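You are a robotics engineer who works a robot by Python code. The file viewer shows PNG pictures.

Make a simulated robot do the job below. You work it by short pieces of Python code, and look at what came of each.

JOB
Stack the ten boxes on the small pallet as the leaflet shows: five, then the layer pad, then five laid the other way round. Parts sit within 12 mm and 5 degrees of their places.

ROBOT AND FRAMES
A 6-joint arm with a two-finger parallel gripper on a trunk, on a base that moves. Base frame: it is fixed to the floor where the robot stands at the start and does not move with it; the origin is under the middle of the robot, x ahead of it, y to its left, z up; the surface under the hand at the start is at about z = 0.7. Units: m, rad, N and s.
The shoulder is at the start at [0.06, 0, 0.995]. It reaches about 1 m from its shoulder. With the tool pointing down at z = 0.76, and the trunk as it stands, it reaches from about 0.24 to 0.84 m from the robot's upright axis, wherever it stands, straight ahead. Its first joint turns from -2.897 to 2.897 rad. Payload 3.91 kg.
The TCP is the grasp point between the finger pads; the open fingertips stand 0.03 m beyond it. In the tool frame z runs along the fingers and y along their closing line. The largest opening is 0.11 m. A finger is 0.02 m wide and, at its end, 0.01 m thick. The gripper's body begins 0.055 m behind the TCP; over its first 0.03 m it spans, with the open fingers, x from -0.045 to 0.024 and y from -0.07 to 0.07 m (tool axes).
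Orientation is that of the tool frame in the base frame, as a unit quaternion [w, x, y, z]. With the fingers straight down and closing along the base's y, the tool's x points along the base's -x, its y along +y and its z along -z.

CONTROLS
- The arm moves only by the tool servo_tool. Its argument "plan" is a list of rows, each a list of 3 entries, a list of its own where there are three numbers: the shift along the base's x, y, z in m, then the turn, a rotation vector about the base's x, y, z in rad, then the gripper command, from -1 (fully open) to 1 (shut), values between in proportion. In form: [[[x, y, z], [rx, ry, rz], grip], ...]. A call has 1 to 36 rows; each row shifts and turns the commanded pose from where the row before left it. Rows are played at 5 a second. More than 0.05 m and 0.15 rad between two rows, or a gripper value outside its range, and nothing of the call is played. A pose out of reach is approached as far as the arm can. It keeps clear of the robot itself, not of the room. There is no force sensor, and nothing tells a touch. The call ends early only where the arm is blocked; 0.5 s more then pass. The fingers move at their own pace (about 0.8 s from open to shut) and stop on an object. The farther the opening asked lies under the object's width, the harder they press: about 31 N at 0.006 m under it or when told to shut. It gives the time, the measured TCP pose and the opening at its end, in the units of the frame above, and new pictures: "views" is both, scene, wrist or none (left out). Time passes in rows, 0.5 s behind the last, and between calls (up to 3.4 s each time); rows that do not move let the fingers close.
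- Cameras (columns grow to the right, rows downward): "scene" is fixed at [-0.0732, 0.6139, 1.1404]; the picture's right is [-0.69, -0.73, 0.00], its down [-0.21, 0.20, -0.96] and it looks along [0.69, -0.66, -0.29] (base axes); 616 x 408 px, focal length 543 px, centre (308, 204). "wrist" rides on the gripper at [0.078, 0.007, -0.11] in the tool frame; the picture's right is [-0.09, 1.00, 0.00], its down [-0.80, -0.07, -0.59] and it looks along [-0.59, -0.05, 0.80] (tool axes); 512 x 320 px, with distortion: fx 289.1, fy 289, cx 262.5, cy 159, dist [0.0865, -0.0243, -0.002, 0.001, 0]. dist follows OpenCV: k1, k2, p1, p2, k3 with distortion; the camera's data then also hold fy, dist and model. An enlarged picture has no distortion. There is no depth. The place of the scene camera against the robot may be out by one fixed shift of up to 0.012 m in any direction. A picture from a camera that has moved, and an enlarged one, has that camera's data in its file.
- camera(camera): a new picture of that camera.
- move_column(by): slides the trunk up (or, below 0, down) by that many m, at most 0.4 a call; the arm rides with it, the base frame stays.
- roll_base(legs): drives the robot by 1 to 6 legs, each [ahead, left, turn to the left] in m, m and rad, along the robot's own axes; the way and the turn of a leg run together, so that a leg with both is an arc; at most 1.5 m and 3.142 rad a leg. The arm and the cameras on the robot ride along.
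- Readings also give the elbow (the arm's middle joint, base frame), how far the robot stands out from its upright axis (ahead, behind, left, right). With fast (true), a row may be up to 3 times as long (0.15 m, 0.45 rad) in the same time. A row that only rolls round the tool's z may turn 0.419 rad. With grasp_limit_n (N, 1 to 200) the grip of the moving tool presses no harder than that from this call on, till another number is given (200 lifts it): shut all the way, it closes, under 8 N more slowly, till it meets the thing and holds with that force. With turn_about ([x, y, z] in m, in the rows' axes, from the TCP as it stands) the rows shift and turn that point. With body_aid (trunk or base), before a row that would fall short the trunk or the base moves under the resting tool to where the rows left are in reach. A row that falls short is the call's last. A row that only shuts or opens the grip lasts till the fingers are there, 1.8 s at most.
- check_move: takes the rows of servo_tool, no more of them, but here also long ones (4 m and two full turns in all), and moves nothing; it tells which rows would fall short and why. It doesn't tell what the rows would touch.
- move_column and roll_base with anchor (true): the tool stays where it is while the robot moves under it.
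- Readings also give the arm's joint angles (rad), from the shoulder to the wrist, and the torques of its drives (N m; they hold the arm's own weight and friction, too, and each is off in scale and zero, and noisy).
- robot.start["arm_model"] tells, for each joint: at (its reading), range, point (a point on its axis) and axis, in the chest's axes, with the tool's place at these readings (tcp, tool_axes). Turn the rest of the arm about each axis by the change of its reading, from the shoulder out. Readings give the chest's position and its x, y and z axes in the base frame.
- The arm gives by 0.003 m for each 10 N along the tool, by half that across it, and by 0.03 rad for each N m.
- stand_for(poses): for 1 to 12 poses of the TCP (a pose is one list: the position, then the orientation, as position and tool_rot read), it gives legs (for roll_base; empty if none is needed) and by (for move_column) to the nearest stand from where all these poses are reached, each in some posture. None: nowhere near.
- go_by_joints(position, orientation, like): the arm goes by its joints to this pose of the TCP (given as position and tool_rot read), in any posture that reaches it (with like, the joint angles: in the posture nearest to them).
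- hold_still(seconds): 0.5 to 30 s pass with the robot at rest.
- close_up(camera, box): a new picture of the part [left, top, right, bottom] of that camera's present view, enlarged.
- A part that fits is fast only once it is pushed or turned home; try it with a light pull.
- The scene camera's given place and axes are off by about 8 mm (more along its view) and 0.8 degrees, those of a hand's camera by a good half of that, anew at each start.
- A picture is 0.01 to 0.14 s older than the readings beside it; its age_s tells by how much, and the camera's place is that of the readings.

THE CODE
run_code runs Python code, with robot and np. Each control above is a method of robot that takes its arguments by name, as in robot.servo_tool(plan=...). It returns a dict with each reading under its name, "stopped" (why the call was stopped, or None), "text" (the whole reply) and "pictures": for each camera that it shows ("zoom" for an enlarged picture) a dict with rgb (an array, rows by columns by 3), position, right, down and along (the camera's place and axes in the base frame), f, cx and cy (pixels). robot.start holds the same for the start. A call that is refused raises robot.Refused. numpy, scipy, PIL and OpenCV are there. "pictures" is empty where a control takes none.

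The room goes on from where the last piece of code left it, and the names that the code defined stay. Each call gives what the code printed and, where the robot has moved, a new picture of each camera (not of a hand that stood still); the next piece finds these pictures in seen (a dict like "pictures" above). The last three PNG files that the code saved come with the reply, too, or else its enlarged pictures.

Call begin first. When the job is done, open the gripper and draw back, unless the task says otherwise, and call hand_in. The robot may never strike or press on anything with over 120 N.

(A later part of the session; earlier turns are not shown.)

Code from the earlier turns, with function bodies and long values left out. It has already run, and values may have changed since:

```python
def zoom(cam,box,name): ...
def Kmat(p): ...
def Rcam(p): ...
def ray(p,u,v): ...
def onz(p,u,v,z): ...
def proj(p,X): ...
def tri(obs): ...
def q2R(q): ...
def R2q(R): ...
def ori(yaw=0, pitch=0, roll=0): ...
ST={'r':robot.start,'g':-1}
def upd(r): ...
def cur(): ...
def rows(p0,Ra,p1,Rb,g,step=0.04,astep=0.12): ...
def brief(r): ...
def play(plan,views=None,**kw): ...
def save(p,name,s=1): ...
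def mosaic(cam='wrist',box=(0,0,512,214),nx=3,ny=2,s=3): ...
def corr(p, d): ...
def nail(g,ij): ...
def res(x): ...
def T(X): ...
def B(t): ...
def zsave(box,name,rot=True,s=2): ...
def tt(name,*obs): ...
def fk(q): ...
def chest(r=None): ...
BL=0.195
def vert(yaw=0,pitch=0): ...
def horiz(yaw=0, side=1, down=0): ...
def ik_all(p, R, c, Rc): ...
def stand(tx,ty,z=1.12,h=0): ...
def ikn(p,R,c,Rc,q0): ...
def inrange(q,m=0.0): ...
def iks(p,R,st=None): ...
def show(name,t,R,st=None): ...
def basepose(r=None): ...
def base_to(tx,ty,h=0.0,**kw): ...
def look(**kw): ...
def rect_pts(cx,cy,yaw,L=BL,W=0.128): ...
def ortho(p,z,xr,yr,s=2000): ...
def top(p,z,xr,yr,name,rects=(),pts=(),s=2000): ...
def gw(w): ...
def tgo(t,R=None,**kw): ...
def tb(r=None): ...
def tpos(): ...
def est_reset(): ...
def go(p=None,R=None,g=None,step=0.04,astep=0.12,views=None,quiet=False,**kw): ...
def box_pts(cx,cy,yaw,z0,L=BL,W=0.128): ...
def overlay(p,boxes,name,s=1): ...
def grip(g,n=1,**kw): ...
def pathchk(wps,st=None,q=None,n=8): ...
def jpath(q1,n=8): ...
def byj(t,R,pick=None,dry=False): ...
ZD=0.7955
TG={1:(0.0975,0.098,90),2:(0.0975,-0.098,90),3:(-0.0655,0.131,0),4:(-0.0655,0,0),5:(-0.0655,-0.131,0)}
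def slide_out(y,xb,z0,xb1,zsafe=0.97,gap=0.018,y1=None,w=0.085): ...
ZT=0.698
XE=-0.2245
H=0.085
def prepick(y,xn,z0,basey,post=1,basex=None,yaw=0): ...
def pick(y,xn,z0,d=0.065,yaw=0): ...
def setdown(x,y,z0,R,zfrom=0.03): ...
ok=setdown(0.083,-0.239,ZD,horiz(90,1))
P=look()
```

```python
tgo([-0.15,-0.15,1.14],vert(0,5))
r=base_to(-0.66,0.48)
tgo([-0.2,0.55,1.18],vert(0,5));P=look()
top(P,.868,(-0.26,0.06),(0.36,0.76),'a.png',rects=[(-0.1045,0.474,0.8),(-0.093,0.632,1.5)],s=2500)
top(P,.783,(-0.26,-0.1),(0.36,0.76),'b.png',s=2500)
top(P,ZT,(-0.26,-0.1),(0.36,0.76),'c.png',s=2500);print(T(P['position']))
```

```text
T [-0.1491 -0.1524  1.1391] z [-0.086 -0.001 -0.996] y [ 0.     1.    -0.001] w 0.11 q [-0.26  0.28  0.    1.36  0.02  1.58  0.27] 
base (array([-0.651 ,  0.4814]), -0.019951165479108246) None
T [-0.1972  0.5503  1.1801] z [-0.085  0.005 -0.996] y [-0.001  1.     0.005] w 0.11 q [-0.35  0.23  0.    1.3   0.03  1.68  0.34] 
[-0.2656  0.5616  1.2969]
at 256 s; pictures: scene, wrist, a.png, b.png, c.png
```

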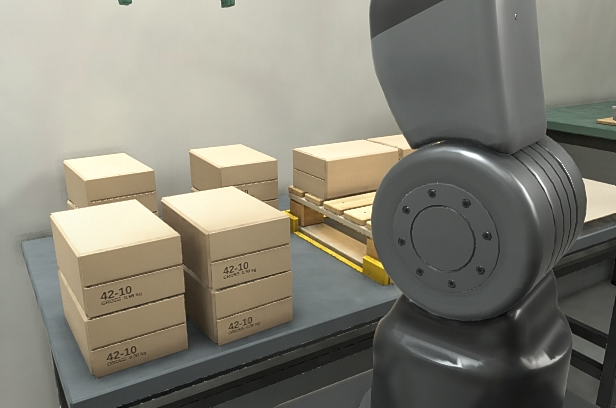

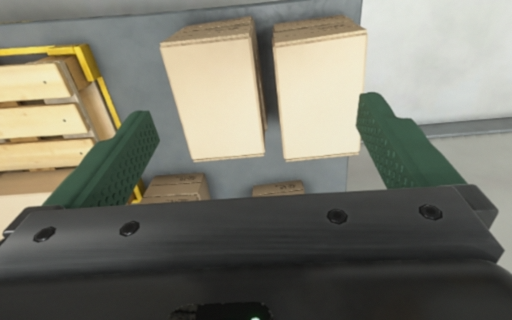

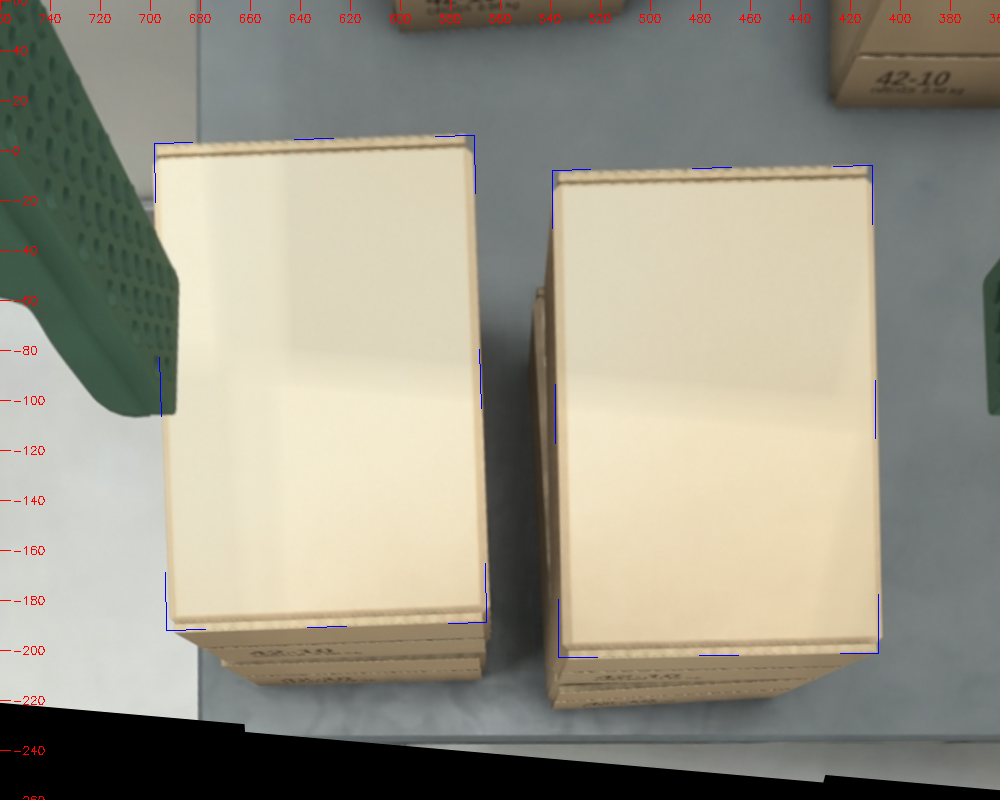

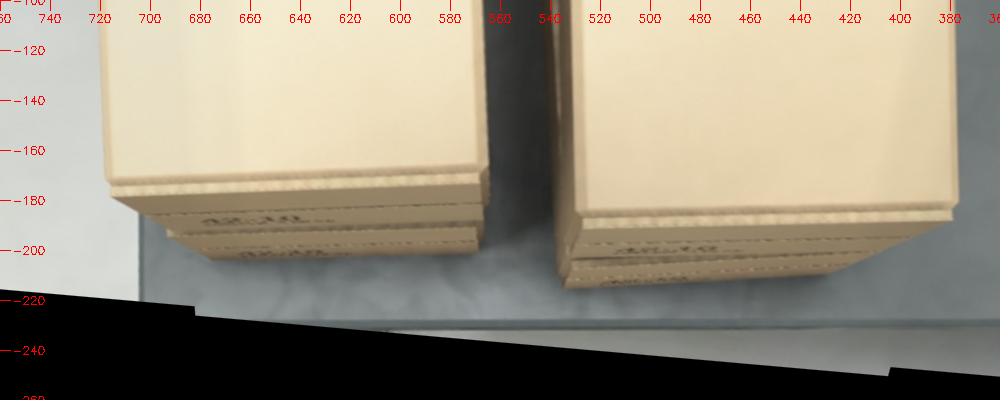

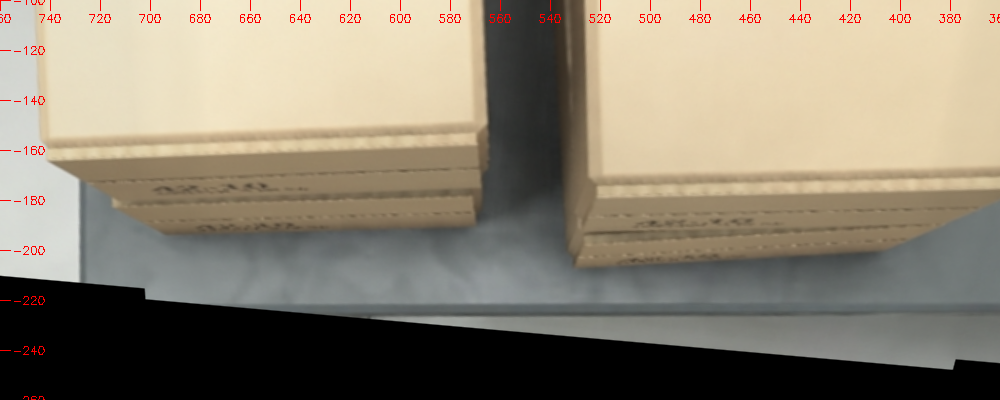

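```python
Z1=ZT+H
slide_out(0.475,-0.007,Z1,-0.2035-0.071+BL)
slide_out(0.634,0.004,Z1,-0.192-0.071+BL)
tgo([-0.27,0.55,1.16],vert(0,5),g=-1);P=look()
top(P,.868,(-0.31,-0.02),(0.36,0.76),'a.png',rects=[(-0.2745+BL/2,0.475,0),(-0.263+BL/2,0.634,0)],s=2500);
```

```text
T [0.0191 0.4758 0.9703] z [ 0.    -0.002 -1.   ] y [ 0.     1.    -0.002] w 0.0847 q [-0.12  0.81  0.    1.05 -0.    1.28  0.1 ] 
T [0.0218 0.4734 0.8326] z [-0.002 -0.002 -1.   ] y [ 0.     1.    -0.002] w 0.0847 q [-0.12  0.99  0.    1.15 -0.    1.01  0.1 ] 
T [-0.0576  0.4761  0.8326] z [ 0.    -0.002 -1.   ] y [ 0.     1.    -0.002] w 0.0848 q [-0.14  0.86  0.    1.44 -0.    0.85  0.12] 
T [-0.0707  0.4743  0.8323] z [ 0.  0. -1.] y [0. 1. 0.] w 0.0848 q [-0.14  0.84  0.    1.48  0.    0.83  0.12] 
T [-0.0586  0.4763  0.8315] z [-0.002 -0.002 -1.   ] y [ 0.     1.    -0.002] w 0.0847 q [-0.14  0.86  0.    1.44 -0.    0.85  0.12] 
T [-0.0575  0.4737  0.969 ] z [-0.002 -0.002 -1.   ] y [ 0.     1.    -0.002] w 0.0847 q [-0.13  0.65  0.    1.34  0.    1.15  0.12] 
T [0.0336 0.6342 0.9691] z [-0.002 -0.002 -1.   ] y [ 0.     1.    -0.002] w 0.0847 q [-0.36  0.88  0.    0.92  0.    1.34  0.35] 
T [0.0326 0.6352 0.8324] z [ 0.002  0.004 -1.   ] y [0.    1.    0.004] w 0.0847 q [-0.36  1.04  0.    1.02  0.    1.07  0.35] 
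T [-0.0451  0.6304  0.8336] z [ 0.002  0.004 -1.   ] y [0.    1.    0.004] w 0.0848 q [-0.41  0.91  0.    1.32  0.01  0.91  0.39] 
T [-0.0581  0.6352  0.8338] z [ 0.001  0.006 -1.   ] y [-0.002  1.     0.006] w 0.0848 q [-0.42  0.89  0.    1.36  0.    0.89  0.4 ] 
T [-0.0467  0.6332  0.8328] z [ 0.002  0.004 -1.   ] y [0.    1.    0.004] w 0.0847 q [-0.41  0.91  0.    1.32  0.    0.91  0.39] 
T [-0.0472  0.6351  0.9707] z [ 0.002  0.004 -1.   ] y [0.    1.    0.004] w 0.0847 q [-0.41  0.72  0.    1.22  0.    1.2   0.39] 
T [-0.2712  0.5512  1.1588] z [-0.086 -0.003 -0.996] y [ 0.     1.    -0.003] w 0.1097 q [-0.42  0.08  0.    1.52  0.03  1.62  0.4 ]
at 278 s; pictures: scene, wrist, a.png
```

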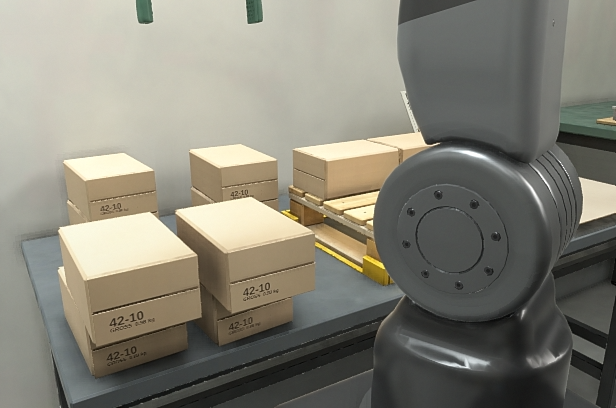

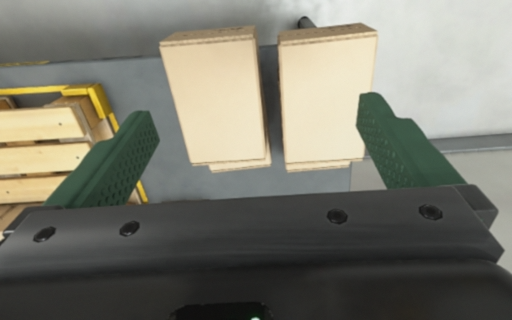

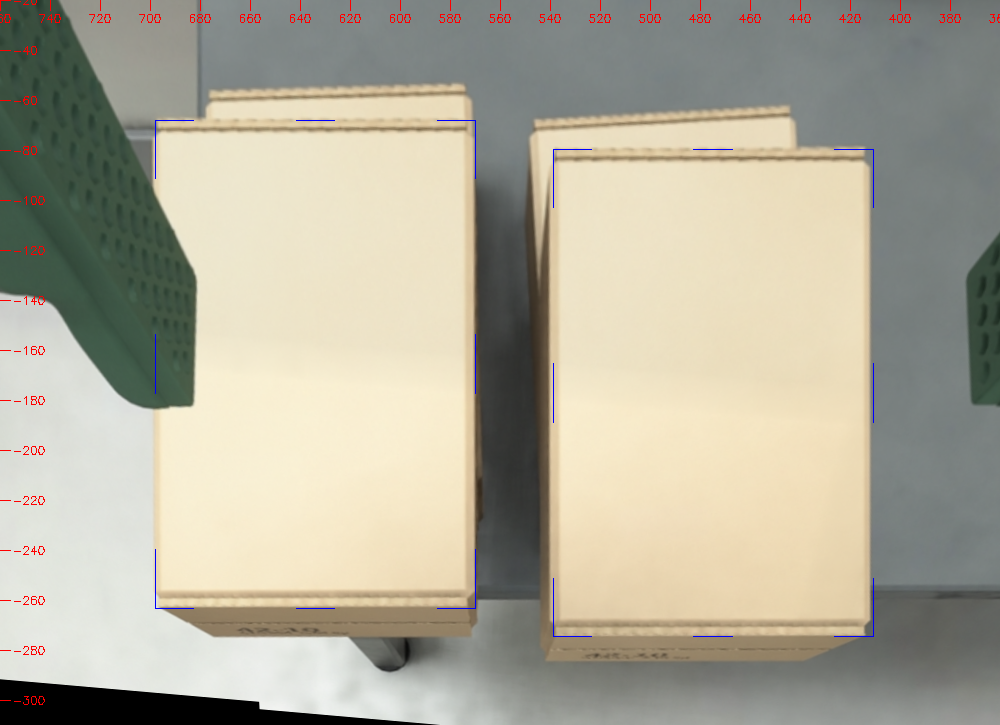

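```python
tgo([-0.22,0.50,1.12],vert(0,0))
P=prepick(0.476,-0.274,Z1,0.40,post=2,basex=-0.90)
```

```text
T [-0.2203  0.5009  1.1191] z [ 0.002  0.    -1.   ] y [-0.002  1.     0.   ] w 0.1097 q [-0.25  0.16  0.    1.56  0.    1.42  0.24] 
base (array([-0.898 ,  0.3938]), -0.003951165479108232) None
  joint path min [-0.4657  0.4253  0.9982] max [-0.3288  0.5274  1.1194]
T [-0.3586  0.475   1.0201] z [ 1.    -0.002  0.   ] y [0. 0. 1.] w 0.1097 q [-0.49  0.59  0.    2.1   0.54 -1.18  1.35] 
  [-0.329, 0.476, 0.8254999999999999] [-0.45  1.23  0.    1.92  0.44 -1.58  1.58] elbow [-0.49  0.56  1.18] j6 [-0.534  0.476  0.825]
  [-0.23900000000000002, 0.476, 0.8254999999999999] [-0.35  1.21  0.    1.7   0.36 -1.35  1.49] elbow [-0.48  0.53  1.19] j6 [-0.444  0.476  0.825]
T [-0.3306  0.4768  0.8255] z [1.    0.005 0.001] y [-0.001  0.001  1.   ] w 0.1097 q [-0.45  1.23  0.    1.92  0.45 -1.59  1.58]
at 288 s; pictures: scene, wrist, a.png
```

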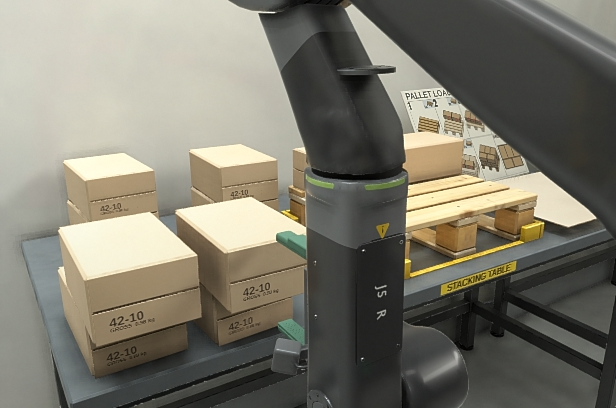

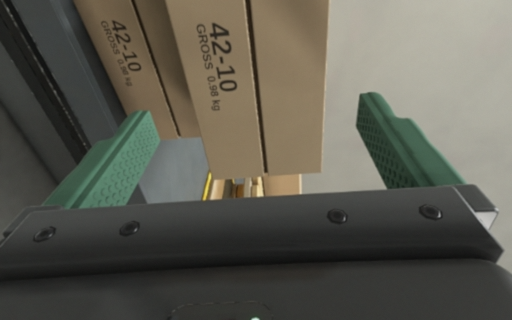

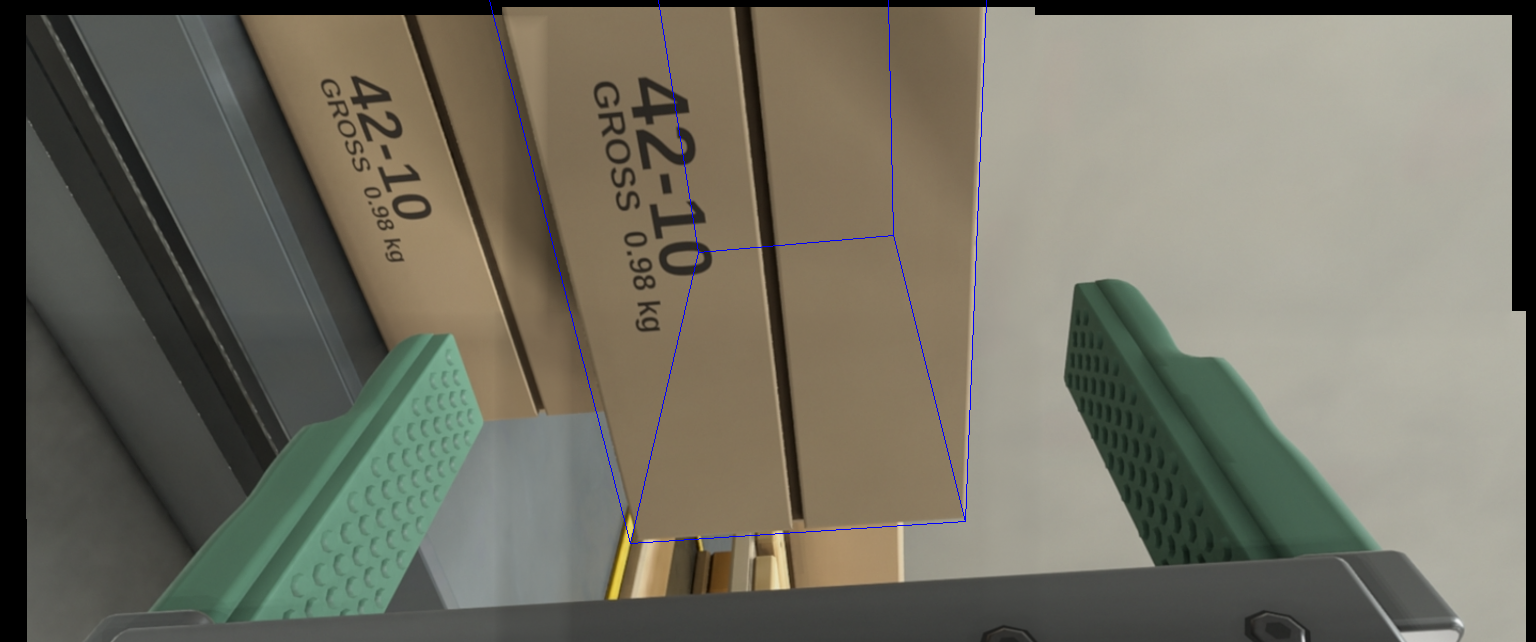

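```python
pick(0.476,-0.274,Z1,d=0.064)
tgo([-0.26,0.476,0.95],horiz(0,1),step=0.02)
r=base_to(-0.89,-0.07);tb()
ok=setdown(-0.2065,0.0,ZD,horiz(0,1));print(ok)
s1=zoom('scene',[280,100,580,300],'a.png')
```

```text
T [-0.2405  0.477   0.8268] z [1.    0.003 0.001] y [-0.001 -0.001  1.   ] w 0.1097 q [-0.36  1.21  0.    1.7   0.36 -1.36  1.49] 
T [-0.2408  0.4766  0.827 ] z [ 1.     0.003 -0.001] y [0.001 0.001 1.   ] w 0.0837 q [-0.36  1.21  0.    1.7   0.36 -1.36  1.49] 
T [-0.2394  0.4771  0.85  ] z [ 1.    -0.    -0.002] y [0.002 0.    1.   ] w 0.0837 q [-0.36  1.15  0.    1.73  0.37 -1.32  1.48] 
T [-0.2398  0.4767  0.851 ] z [ 1.     0.001 -0.005] y [ 0.005 -0.     1.   ] w 0.0837 q [-0.36  1.14  0.    1.73  0.37 -1.32  1.48] 
[0.25, -27.39, -0.28, -5.67, -0.49, -3.85, -0.11]
T [-0.2609  0.4767  0.9472] z [ 1.    -0.001  0.007] y [-0.007  0.     1.   ] w 0.0837 q [-0.38  0.88  0.    1.85  0.4  -1.2   1.41] 
base (array([-0.8883, -0.0682]), 0.005048834520891776) None
T [-0.2506  0.0169  0.9492] z [1.    0.007 0.005] y [-0.005 -0.002  1.   ] w 0.0837 q [-0.38  0.88  0.    1.85  0.4  -1.2   1.41] 
T [-0.2086  0.0014  0.8654] z [ 1.    -0.     0.002] y [-0.002 -0.004  1.   ] w 0.0837 q [-0.31  1.11  0.    1.7   0.33 -1.26  1.47] 
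T [-0.207  -0.0009  0.8433] z [ 1.    -0.001  0.   ] y [-0.    -0.005  1.   ] w 0.0837 q [-0.3   1.17  0.    1.67  0.32 -1.29  1.48] 
T [-0.2063  0.0001  0.8391] z [ 1.    -0.002 -0.005] y [0.005 0.007 1.   ] w 0.0837 q [-0.31  1.18  0.    1.67  0.33 -1.29  1.47] 
   dz 0.001 wrist torque change 0.19 j2 0.87
T [-0.2069  0.0004  0.8376] z [ 1.    -0.003  0.007] y [-0.007 -0.002  1.   ] w 0.0836 q [-0.31  1.19  0.    1.66  0.33 -1.3   1.48] 
   dz -0.001 wrist torque change 1.14 j2 3.65
T [-0.2072  0.0004  0.8373] z [ 1.    -0.002  0.012] y [-0.012 -0.001  1.   ] w 0.0836 q [-0.31  1.19  0.    1.66  0.32 -1.31  1.48] 
   dz -0.003 wrist torque change 2.54 j2 6.99
True
at 302 s; pictures: scene, wrist, a.png
```

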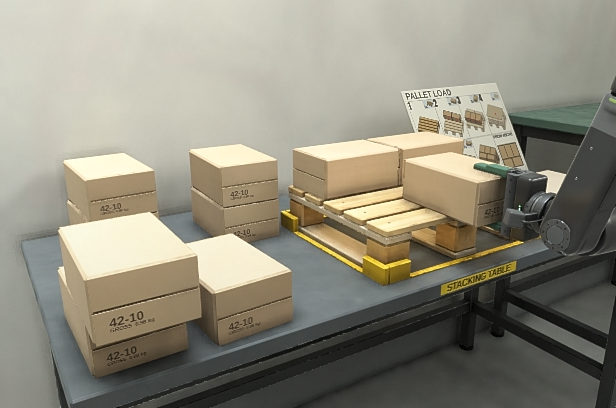

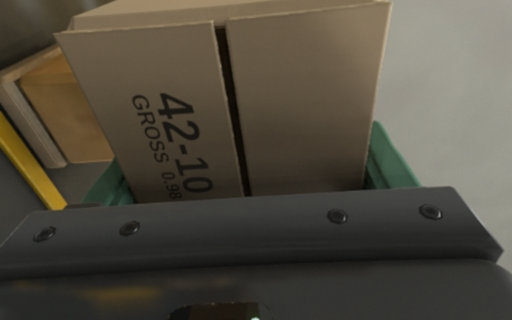

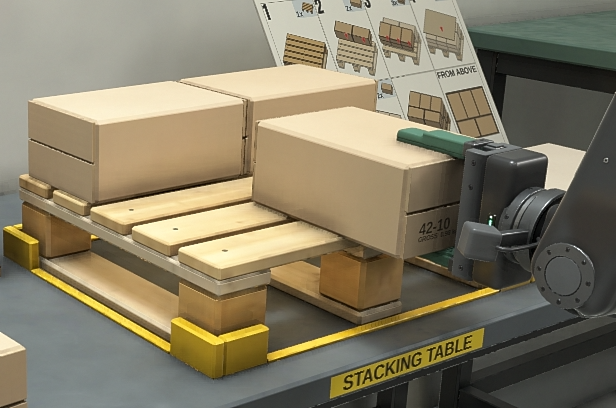

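```python
def release_front(z0):
    t=tpos();zm=z0+H/2
    grip(-1,2)
    tgo([t[0]-0.095,t[1],zm],horiz(0,1),step=0.014)
    tgo([t[0]-0.12,t[1],1.06 if z0<0.85 else 1.12],horiz(0,1),step=0.035)
    byj([-0.30,t[1],1.12 if z0<0.85 else 1.18],vert(0,5))
release_front(ZD)
tgo([-0.24,0.0,1.13],vert(0,5));P=look()
top(P,.8805,(-0.27,0.06),(-0.22,0.22),'a.png',rects=[(-0.2405+BL/2,0,0)],s=2500);
```

```text
T [-0.2057 -0.0004  0.8345] z [ 1.    -0.001  0.001] y [-0.001  0.003  1.   ] w 0.1094 q [-0.31  1.19  0.    1.66  0.32 -1.3   1.48] 
T [-0.3015  0.0008  0.8368] z [ 1.    -0.001  0.001] y [-0.001  0.003  1.   ] w 0.1094 q [-0.39  1.19  0.    1.91  0.4  -1.53  1.55] 
T [-0.3246 -0.0003  1.0583] z [ 1.    -0.001  0.001] y [-0.001  0.003  1.   ] w 0.1094 q [-0.41  0.48  0.    2.04  0.5  -1.02  1.29] 
  joint path min [-0.3268  0.0004  1.0177] max [-0.2423  0.0824  1.12  ]
T [-0.299   0.0006  1.1202] z [-0.088 -0.003 -0.996] y [-0.002  1.    -0.003] w 0.1094 q [-0.24  0.56  0.    1.03  0.02  1.63  0.24] 
T [-0.2415  0.0004  1.1304] z [-0.088 -0.001 -0.996] y [ 0.     1.    -0.001] w 0.1094 q [-0.22  0.7   0.    0.78  0.02  1.74  0.22]
at 312 s; pictures: scene, wrist, a.png
```

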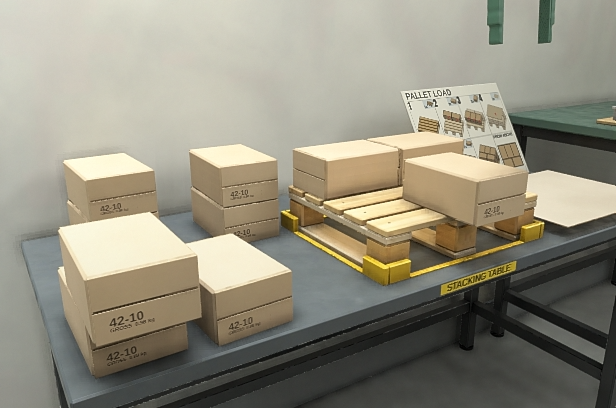

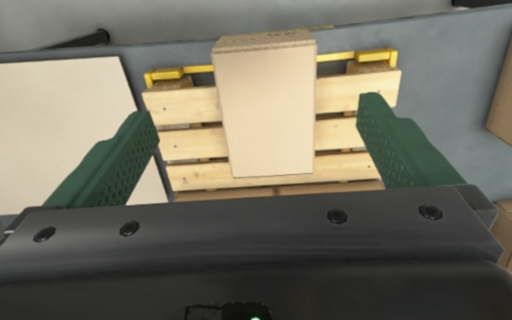

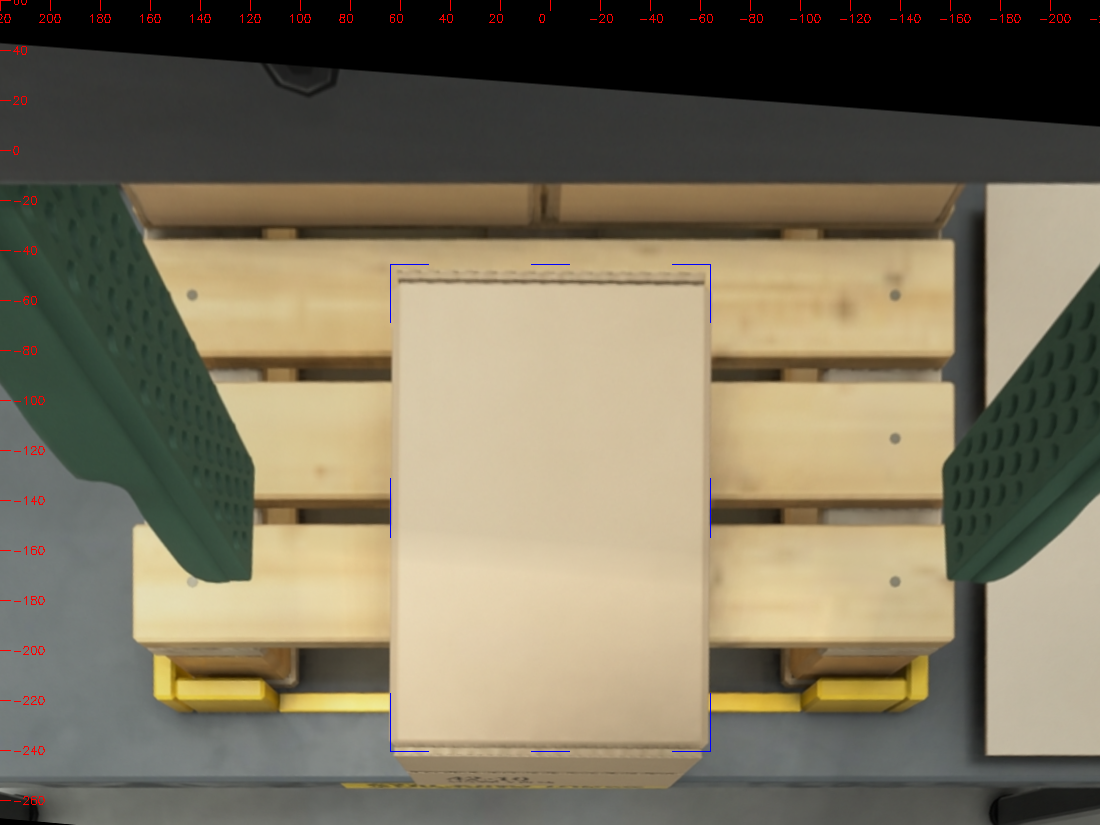

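```python
def push_in(y0,xn,z0,y1,xn1,stages=3,zsafe=None):
    zt=z0+0.048;zsafe=zsafe or z0+0.17
    tgo([xn-0.03,y0,zsafe],vert(0),g=gw(0.085))
    tgo([xn-0.03,y0,zt],vert(0),step=0.02)
    tgo([xn-0.012,y0,zt],vert(0),step=0.006);t0=np.array(ST['r']['joint torques'])
    a=np.array([xn-0.012,y0,zt]);b=np.array([xn1-0.01-0.008,y1,zt])
    for s in np.linspace(0,1,stages+1)[1:]:
        r=tgo(a+(b-a)*s,vert(0),step=0.007);dt=np.array(r['joint torques'])-t0;print('    dtorque',np.round(dt,1))
        assert not r['stopped'] and abs(dt[5])<4.5,'snag'
    r=tgo([xn1-0.01,y1,zt],vert(0),step=0.003);print('    dtorque',np.round(np.array(r['joint torques'])-t0,1))
    tgo([xn1-0.025,y1,zt],step=0.015)
    tgo([xn1-0.025,y1,zsafe])
push_in(0,-0.2425,ZD,0,-0.164)
```

```text
T [-0.2738 -0.0006  0.9653] z [ 0.  0. -1.] y [-0.002  1.     0.   ] w 0.0844 q [-0.23  0.7   0.    1.26  0.    1.18  0.23] 
T [-0.2709  0.0001  0.845 ] z [-0.002 -0.    -1.   ] y [-0.002  1.    -0.   ] w 0.0844 q [-0.23  0.88  0.    1.35  0.    0.92  0.24] 
T [-0.254  -0.      0.8432] z [-0.002 -0.    -1.   ] y [-0.002  1.    -0.   ] w 0.0844 q [-0.22  0.91  0.    1.28  0.    0.95  0.23] 
T [-0.2324  0.0004  0.845 ] z [ 0.  0. -1.] y [-0.002  1.     0.   ] w 0.0846 q [-0.22  0.94  0.    1.2   0.    1.    0.22] 
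    dtorque [ 0.1 -1.  -0.1 -1.2 -0.3 -0.5  0. ]
T [-0.2063 -0.0009  0.8422] z [ 0.002  0.    -1.   ] y [-0.002  1.     0.   ] w 0.0845 q [-0.21  0.99  0.    1.1   0.    1.04  0.21] 
    dtorque [-0.2 -0.6 -0.1 -2.3 -0.1 -0.6  0. ]
T [-0.1818 -0.0004  0.844 ] z [ 0.  0. -1.] y [0.006 1.    0.   ] w 0.0848 q [-0.2   1.04  0.    1.    0.    1.1   0.21] 
    dtorque [ 0.3 -2.4 -0.  -2.6 -0.2 -0.6 -0. ]
T [-0.1745  0.0013  0.8428] z [ 0.002  0.    -1.   ] y [0.006 1.    0.   ] w 0.0846 q [-0.2   1.05  0.    0.97  0.    1.12  0.21] 
    dtorque [ 0.4 -2.8 -0.1 -2.6 -0.3 -1.1 -0. ]
T [-0.1891 -0.0001  0.8444] z [ 0.002  0.    -1.   ] y [0.006 1.    0.   ] w 0.0846 q [-0.2   1.02  0.    1.03  0.    1.08  0.22] 
T [-0.1899 -0.0001  0.9655] z [ 0.002  0.    -1.   ] y [0.006 1.    0.   ] w 0.0846 q [-0.2   0.88  0.    0.94  0.    1.32  0.21]
at 323 s; pictures: scene, wrist
```

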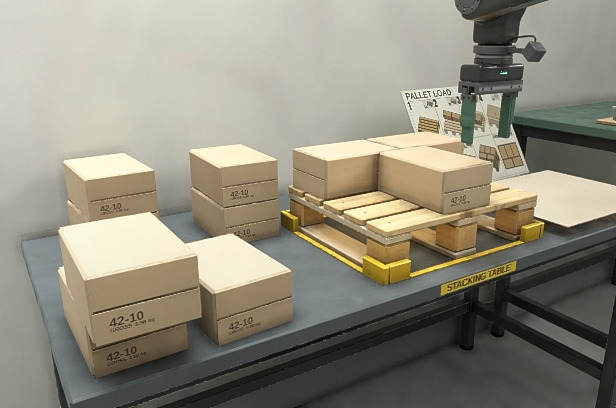

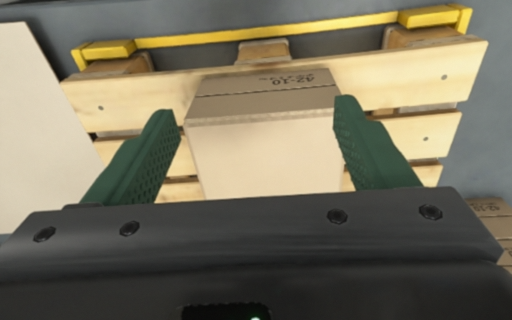

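```python
tgo([-0.19,0.0,1.13],vert(0,8),g=-1);P=look()
top(P,.8805,(-0.2,0.1),(-0.22,0.22),'b.png',rects=[TG[1],TG[2],TG[4]],s=2500);
tgo([-0.36,0.0,1.12],vert(0,0))
P=prepick(0.634,-0.2625,Z1,0.48,post=2,basex=-0.89)
```

```text
T [-0.1889 -0.0005  1.1302] z [-0.135  0.004 -0.991] y [-0.001  1.     0.004] w 0.1098 q [-0.19  0.88  0.    0.46  0.03  1.92  0.21] 
T [-0.36   -0.002   1.1176] z [-0.002  0.002 -1.   ] y [0.    1.    0.002] w 0.1098 q [-0.27  0.38  0.    1.3   0.    1.46  0.28] 
base (array([-0.8856,  0.4821]), 0.0010488345208917726) None
  joint path min [-0.3624  0.5461  1.0004] max [-0.2892  0.7024  1.1192]
T [-0.3487  0.6338  1.0208] z [ 1.    -0.002 -0.002] y [0.002 0.002 1.   ] w 0.1098 q [-0.66  0.6   0.    1.98  0.75 -1.14  1.21] 
  [-0.3175, 0.634, 0.8254999999999999] [-0.62  1.21  0.    1.82  0.62 -1.48  1.51] elbow [-0.51  0.71  1.19] j6 [-0.522  0.634  0.825]
  [-0.2275, 0.634, 0.8254999999999999] [-0.5   1.21  0.    1.61  0.53 -1.29  1.41] elbow [-0.49  0.67  1.19] j6 [-0.432  0.634  0.826]
T [-0.3171  0.6334  0.8258] z [ 1.    -0.002  0.   ] y [0. 0. 1.] w 0.1098 q [-0.62  1.21  0.    1.82  0.62 -1.48  1.51]
at 335 s; pictures: scene, wrist, b.png, a.png
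```

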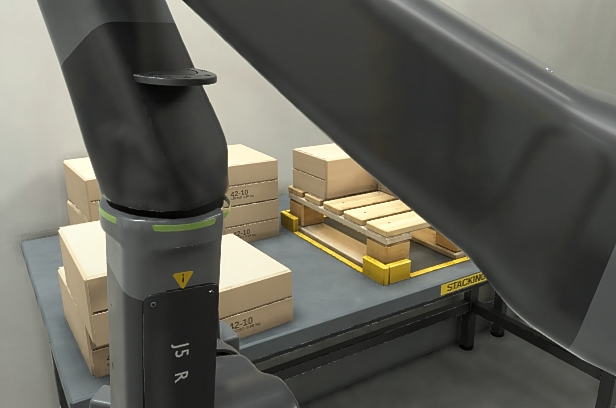

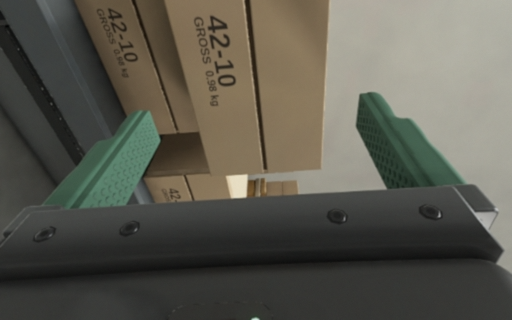

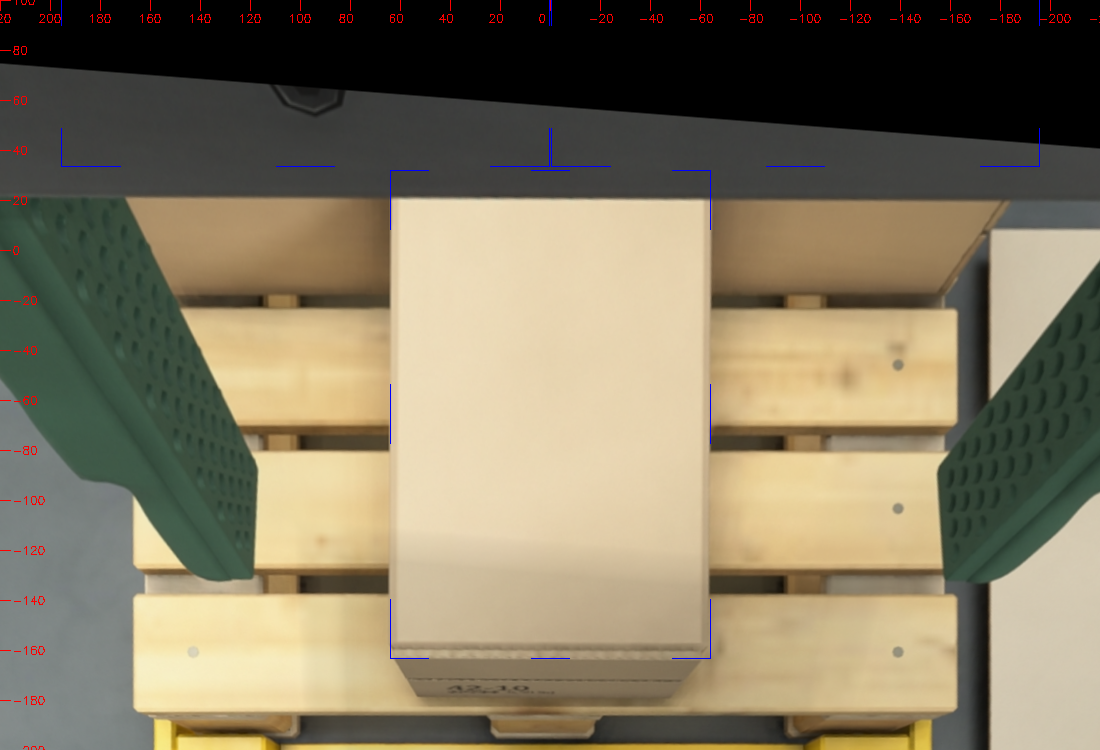

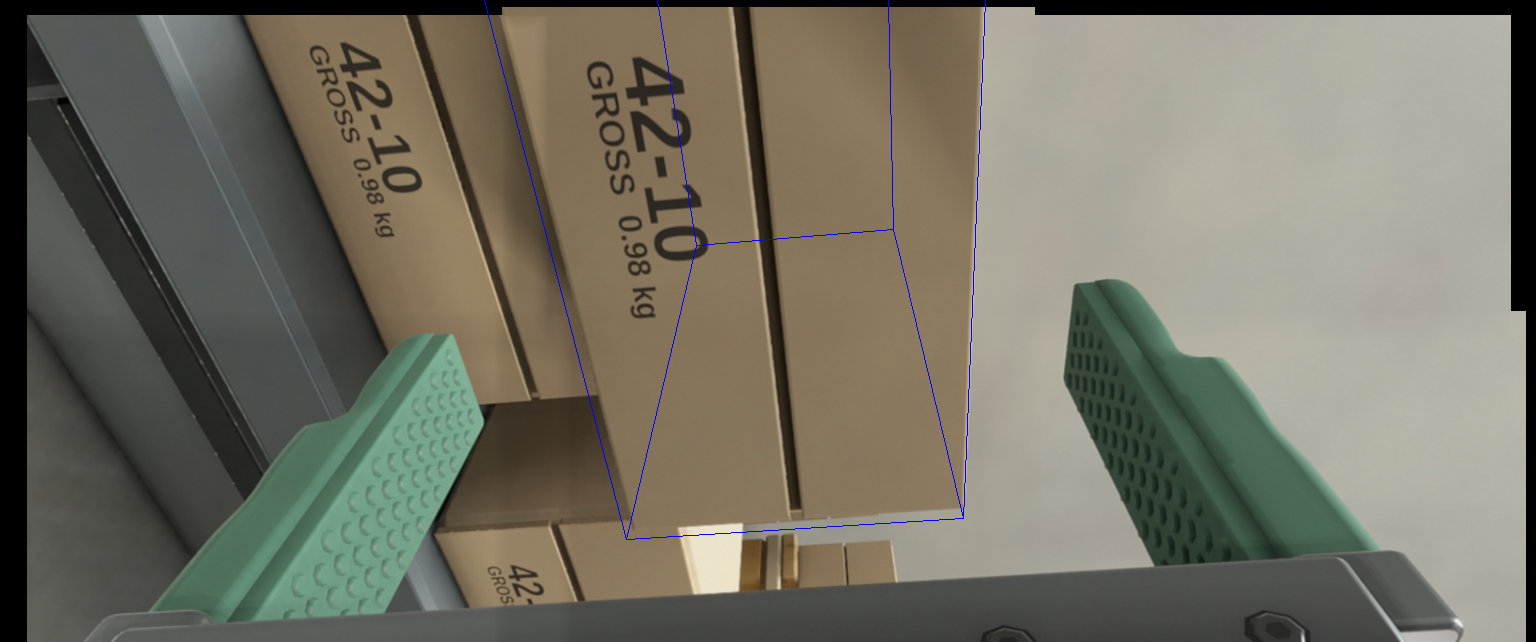

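```python
pick(0.635,-0.2625,Z1,d=0.064)
tgo([-0.26,0.635,0.98],horiz(0,1),step=0.02)
r=base_to(-0.89,-0.27);tb()
tgo([-0.2065,-0.139,0.95],horiz(0,1),step=0.02)
ok=setdown(-0.2065,-0.139,ZD,horiz(0,1));print(ok)
s1=zoom('scene',[280,100,580,300],'a.png')
```

```text
T [-0.2275  0.6353  0.8263] z [ 1.    -0.003 -0.003] y [0.003 0.001 1.   ] w 0.1098 q [-0.5   1.21  0.    1.61  0.53 -1.28  1.41] 
T [-0.2285  0.6351  0.8268] z [1.    0.003 0.   ] y [-0.    -0.005  1.   ] w 0.0836 q [-0.5   1.21  0.    1.61  0.52 -1.29  1.42] 
T [-0.2291  0.6344  0.8486] z [1.    0.005 0.003] y [-0.003 -0.001  1.   ] w 0.0837 q [-0.5   1.15  0.    1.64  0.53 -1.27  1.4 ] 
T [-0.2269  0.6346  0.8507] z [1.    0.004 0.002] y [-0.002 -0.002  1.   ] w 0.0837 q [-0.5   1.15  0.    1.64  0.53 -1.26  1.4 ] 
[0.23, -28.18, -0.2, -6.53, -0.89, -3.73, -0.13]
T [-0.2603  0.635   0.9811] z [1.    0.004 0.002] y [-0.002  0.002  1.   ] w 0.0837 q [-0.53  0.79  0.    1.78  0.61 -1.1   1.26] 
base (array([-0.8929, -0.2709]), -0.004951165479108233) None
T [-0.2632 -0.1182  0.9802] z [ 1.    -0.001  0.003] y [-0.003  0.001  1.   ] w 0.0836 q [-0.53  0.79  0.    1.78  0.61 -1.1   1.26] 
T [-0.2072 -0.1398  0.9494] z [ 1.    -0.003  0.003] y [-0.003 -0.001  1.   ] w 0.0836 q [-0.44  0.91  0.    1.66  0.5  -1.06  1.31] 
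T [-0.2081 -0.1393  0.8677] z [ 1.    -0.003 -0.002] y [ 0.002 -0.005  1.   ] w 0.0837 q [-0.44  1.11  0.    1.62  0.47 -1.2   1.39] 
T [-0.2057 -0.1378  0.842 ] z [ 1.    -0.001 -0.001] y [ 0.001 -0.003  1.   ] w 0.0837 q [-0.44  1.17  0.    1.59  0.47 -1.23  1.4 ] 
T [-0.207  -0.1384  0.8388] z [ 1.     0.001 -0.001] y [0.001 0.003 1.   ] w 0.0837 q [-0.44  1.18  0.    1.59  0.46 -1.24  1.41] 
   dz 0.001 wrist torque change 0.15 j2 1.41
T [-0.2064 -0.138   0.838 ] z [1.    0.003 0.001] y [-0.001 -0.001  1.   ] w 0.0837 q [-0.44  1.18  0.    1.59  0.46 -1.24  1.41] 
   dz -0.001 wrist torque change 0.44 j2 0.9
T [-0.2065 -0.138   0.8377] z [1.    0.004 0.004] y [-0.004 -0.004  1.   ] w 0.0836 q [-0.44  1.19  0.    1.59  0.46 -1.24  1.42] 
   dz -0.003 wrist torque change 1.42 j2 4.5
True
at 352 s; pictures: scene, wrist, a.png
```

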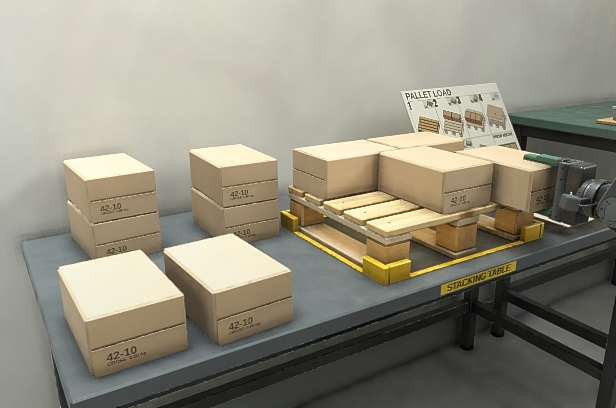

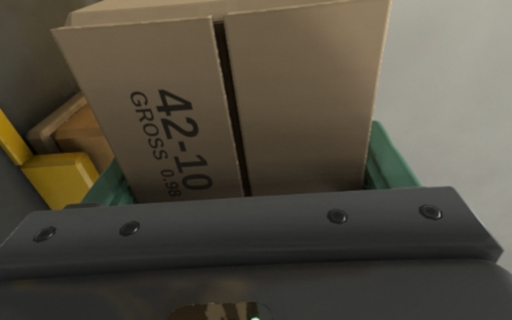

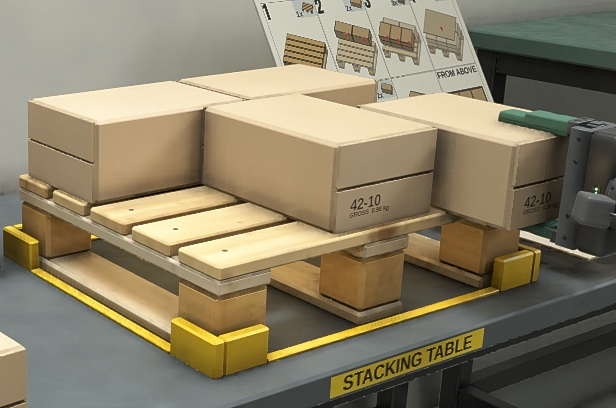

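```python
release_front(ZD)
tgo([-0.24,-0.12,1.13],vert(0,5));P=look()
top(P,.8805,(-0.27,0.0),(-0.24,0.12),'a.png',rects=[(-0.2405+BL/2,-0.138,0),TG[4]],s=2500);
```

```text
T [-0.2051 -0.1393  0.8354] z [1.    0.002 0.   ] y [-0.     0.002  1.   ] w 0.1096 q [-0.44  1.19  0.    1.58  0.46 -1.24  1.41] 
T [-0.3014 -0.139   0.836 ] z [ 1.     0.003 -0.001] y [0.001 0.001 1.   ] w 0.1096 q [-0.54  1.18  0.    1.82  0.54 -1.45  1.5 ] 
T [-0.3271 -0.1394  1.0585] z [ 1.     0.003 -0.001] y [0.001 0.001 1.   ] w 0.1096 q [-0.56  0.5   0.    1.95  0.68 -1.    1.16] 
  joint path min [-0.3275 -0.1381  1.028 ] max [-0.2525 -0.0272  1.12  ]
T [-0.2986 -0.1382  1.1194] z [-0.091  0.003 -0.996] y [0.003 1.    0.002] w 0.1096 q [-0.35  0.6   0.    0.97  0.03  1.65  0.35] 
T [-0.2429 -0.1199  1.131 ] z [-0.086 -0.003 -0.996] y [ 0.003  1.    -0.003] w 0.1096 q [-0.35  0.75  0.    0.69  0.03  1.78  0.35]
at 362 s; pictures: scene, wrist, a.png
```

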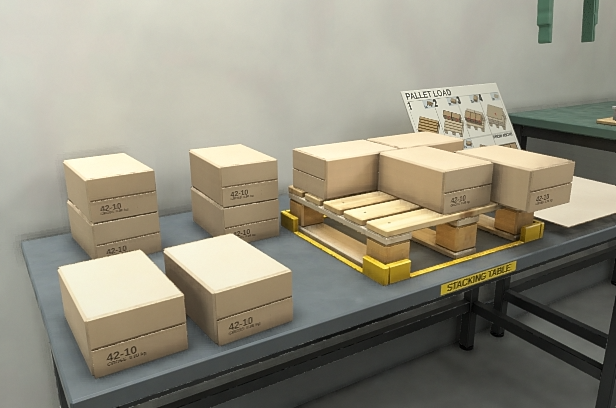

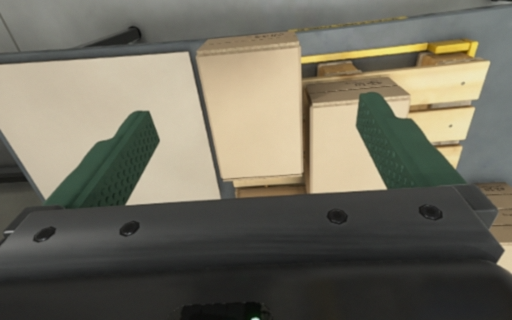

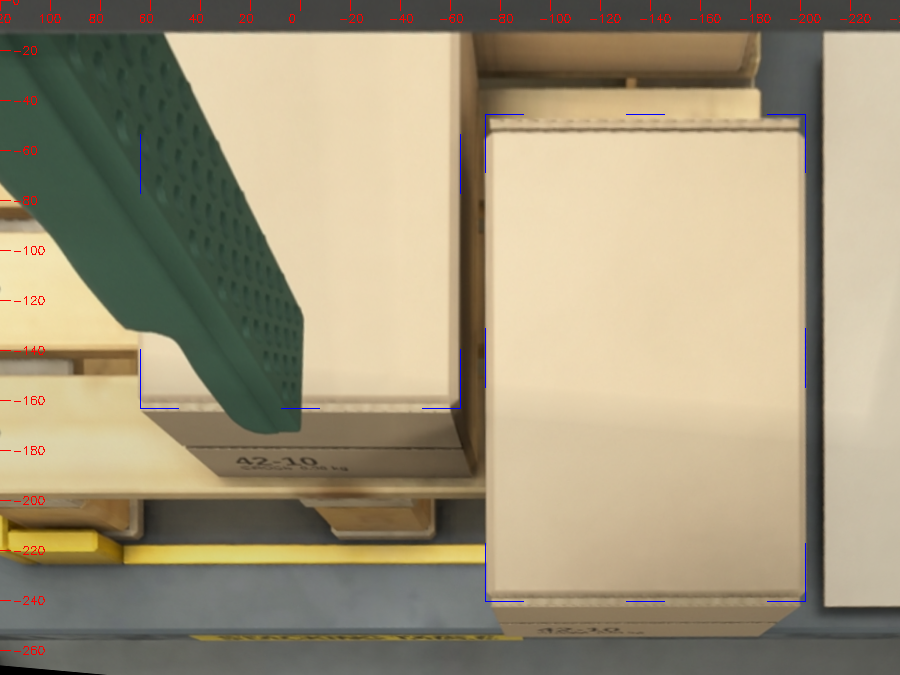

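```python
push_in(-0.138,-0.2425,ZD,-0.131,-0.164)
tgo([-0.25,-0.12,1.12],vert(0,5),g=-1)
r=base_to(-0.68,0.42)
tgo([-0.17,0.55,1.10],vert(0,8));P=look()
top(P,Z1,(-0.26,0.06),(0.36,0.76),'a.png',rects=[(-0.106,0.473,3),(-0.0945,0.635,1.7)],s=2500);
```

```text
T [-0.2746 -0.1351  0.9683] z [ 0.002  0.    -1.   ] y [-0.006  1.     0.   ] w 0.0847 q [-0.35  0.73  0.    1.2  -0.    1.21  0.34] 
T [-0.2724 -0.139   0.8437] z [ 0.004 -0.002 -1.   ] y [-0.004  1.    -0.002] w 0.0847 q [-0.35  0.9   0.    1.29 -0.    0.94  0.34] 
T [-0.2555 -0.1388  0.8415] z [ 0.  0. -1.] y [0.002 1.    0.   ] w 0.0847 q [-0.34  0.93  0.    1.23 -0.    0.98  0.34] 
T [-0.2308 -0.1349  0.8424] z [ 0.    -0.002 -1.   ] y [ 0.002  1.    -0.002] w 0.0847 q [-0.33  0.98  0.    1.13 -0.    1.03  0.33] 
    dtorque [ 0.5 -1.6  0.1 -1.3 -0.1 -0.3 -0.1]
T [-0.2067 -0.1329  0.8432] z [ 0.  0. -1.] y [0.002 1.    0.   ] w 0.0847 q [-0.32  1.02  0.    1.03 -0.    1.09  0.32] 
    dtorque [ 0.8 -1.9  0.1 -2.2 -0.3 -0.4  0. ]
T [-0.1808 -0.1315  0.8438] z [ 0.002  0.    -1.   ] y [0.002 1.    0.   ] w 0.0847 q [-0.31  1.07  0.    0.92 -0.    1.14  0.31] 
    dtorque [ 0.7 -2.2 -0.1 -2.3 -0.2 -0.4 -0. ]
T [-0.1743 -0.1323  0.8445] z [ 0.002 -0.002 -1.   ] y [-0.004  1.    -0.002] w 0.0847 q [-0.3   1.09  0.    0.89 -0.    1.16  0.3 ] 
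    dtorque [ 0.9 -2.5 -0.1 -2.6 -0.4 -0.6  0. ]
T [-0.1878 -0.1323  0.8435] z [ 0.004 -0.002 -1.   ] y [ 0.     1.    -0.002] w 0.0847 q [-0.31  1.06  0.    0.96 -0.    1.12  0.31] 
T [-0.1884 -0.1321  0.9665] z [ 0.002 -0.002 -1.   ] y [ 0.     1.    -0.002] w 0.0847 q [-0.31  0.92  0.    0.86 -0.    1.36  0.31] 
T [-0.2487 -0.119   1.1184] z [-0.088 -0.001 -0.996] y [ 0.003  1.    -0.001] w 0.1098 q [-0.35  0.74  0.    0.75  0.03  1.74  0.36] 
base (array([-0.6849,  0.4215]), 0.008048834520891751) None
T [-0.1705  0.5477  1.1006] z [-0.135  0.002 -0.991] y [-0.001  1.     0.002] w 0.1098 q [-0.38  0.45  0.    1.25  0.05  1.56  0.38]
at 379 s; pictures: scene, wrist, a.png
```

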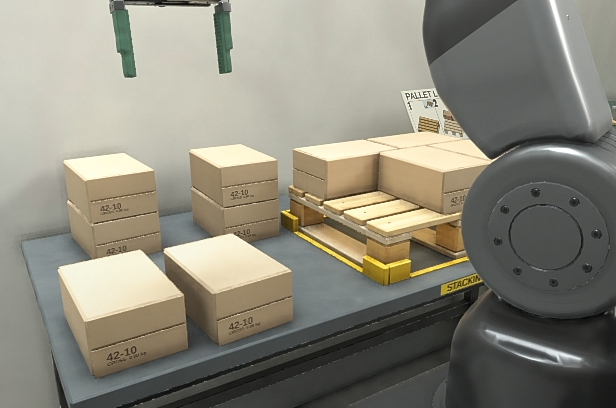

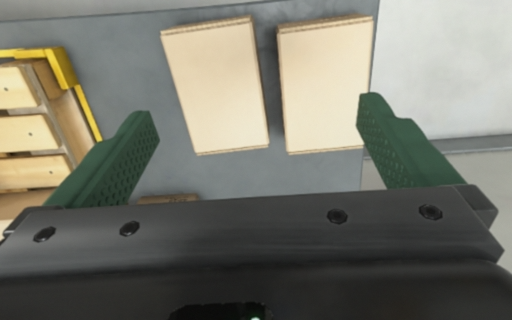

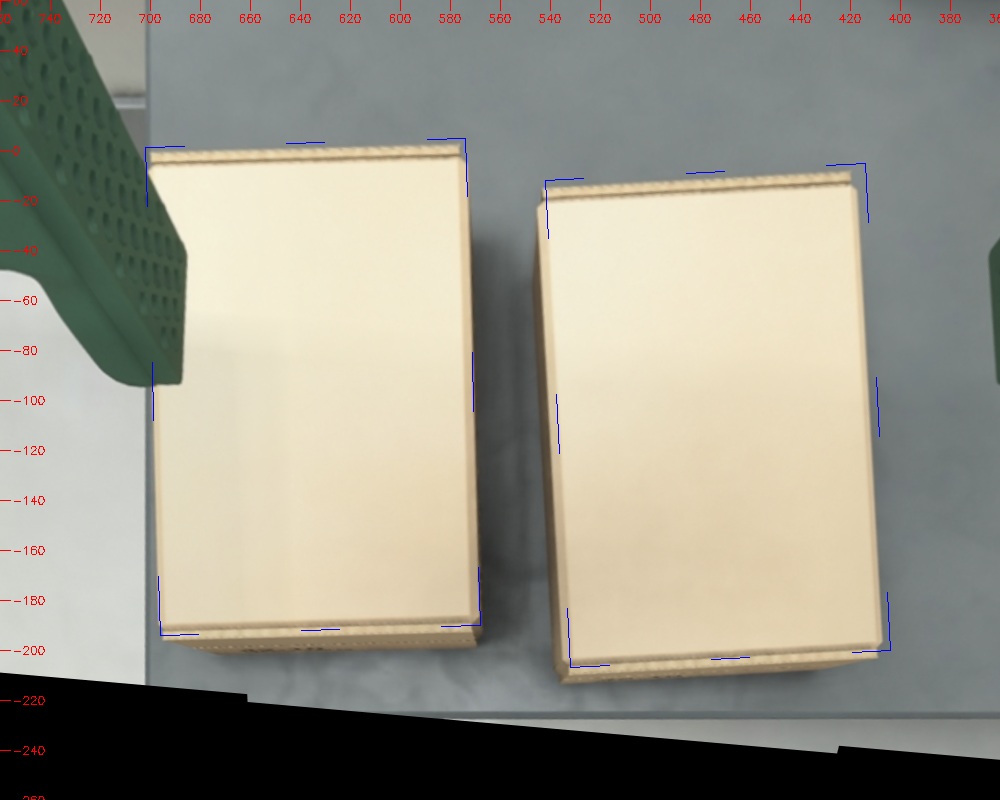

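```python
slide_out(0.481,-0.011,ZT,XE-0.071+BL,y1=0.477,zsafe=0.93)
tgo([-0.27,0.48,1.05],vert(0,10),g=-1);P=look()
top(P,Z1,(-0.33,-0.05),(0.34,0.66),'a.png',rects=[(XE-0.071+BL/2,0.477,0)],s=2500);
```

```text
T [0.0172 0.4793 0.9307] z [ 0.    -0.002 -1.   ] y [ 0.     1.    -0.002] w 0.0848 q [-0.19  0.92  0.    0.96  0.    1.25  0.19] 
T [0.0156 0.4826 0.7457] z [ 0.002 -0.004 -1.   ] y [-0.002  1.    -0.004] w 0.0848 q [-0.19  1.18  0.    1.04 -0.    0.93  0.19] 
T [-0.0771  0.476   0.7485] z [ 0.002 -0.002 -1.   ] y [ 0.     1.    -0.002] w 0.0848 q [-0.22  1.03  0.    1.39 -0.    0.72  0.22] 
T [-0.0899  0.4763  0.7493] z [ 0.    -0.004 -1.   ] y [-0.002  1.    -0.004] w 0.0848 q [-0.22  1.01  0.    1.44 -0.    0.69  0.22] 
T [-0.0797  0.4771  0.7468] z [ 0.    -0.004 -1.   ] y [-0.002  1.    -0.004] w 0.0848 q [-0.22  1.03  0.    1.4  -0.    0.71  0.22] 
T [-0.0767  0.4758  0.9309] z [ 0.002 -0.002 -1.   ] y [-0.002  1.    -0.002] w 0.0848 q [-0.21  0.73  0.    1.33 -0.    1.08  0.22] 
T [-0.2696  0.4803  1.0504] z [-0.174 -0.    -0.985] y [-0.001  1.    -0.   ] w 0.1098 q [-0.31  0.27  0.    1.64  0.06  1.4   0.3 ]
at 392 s; pictures: scene, wrist, a.png
```

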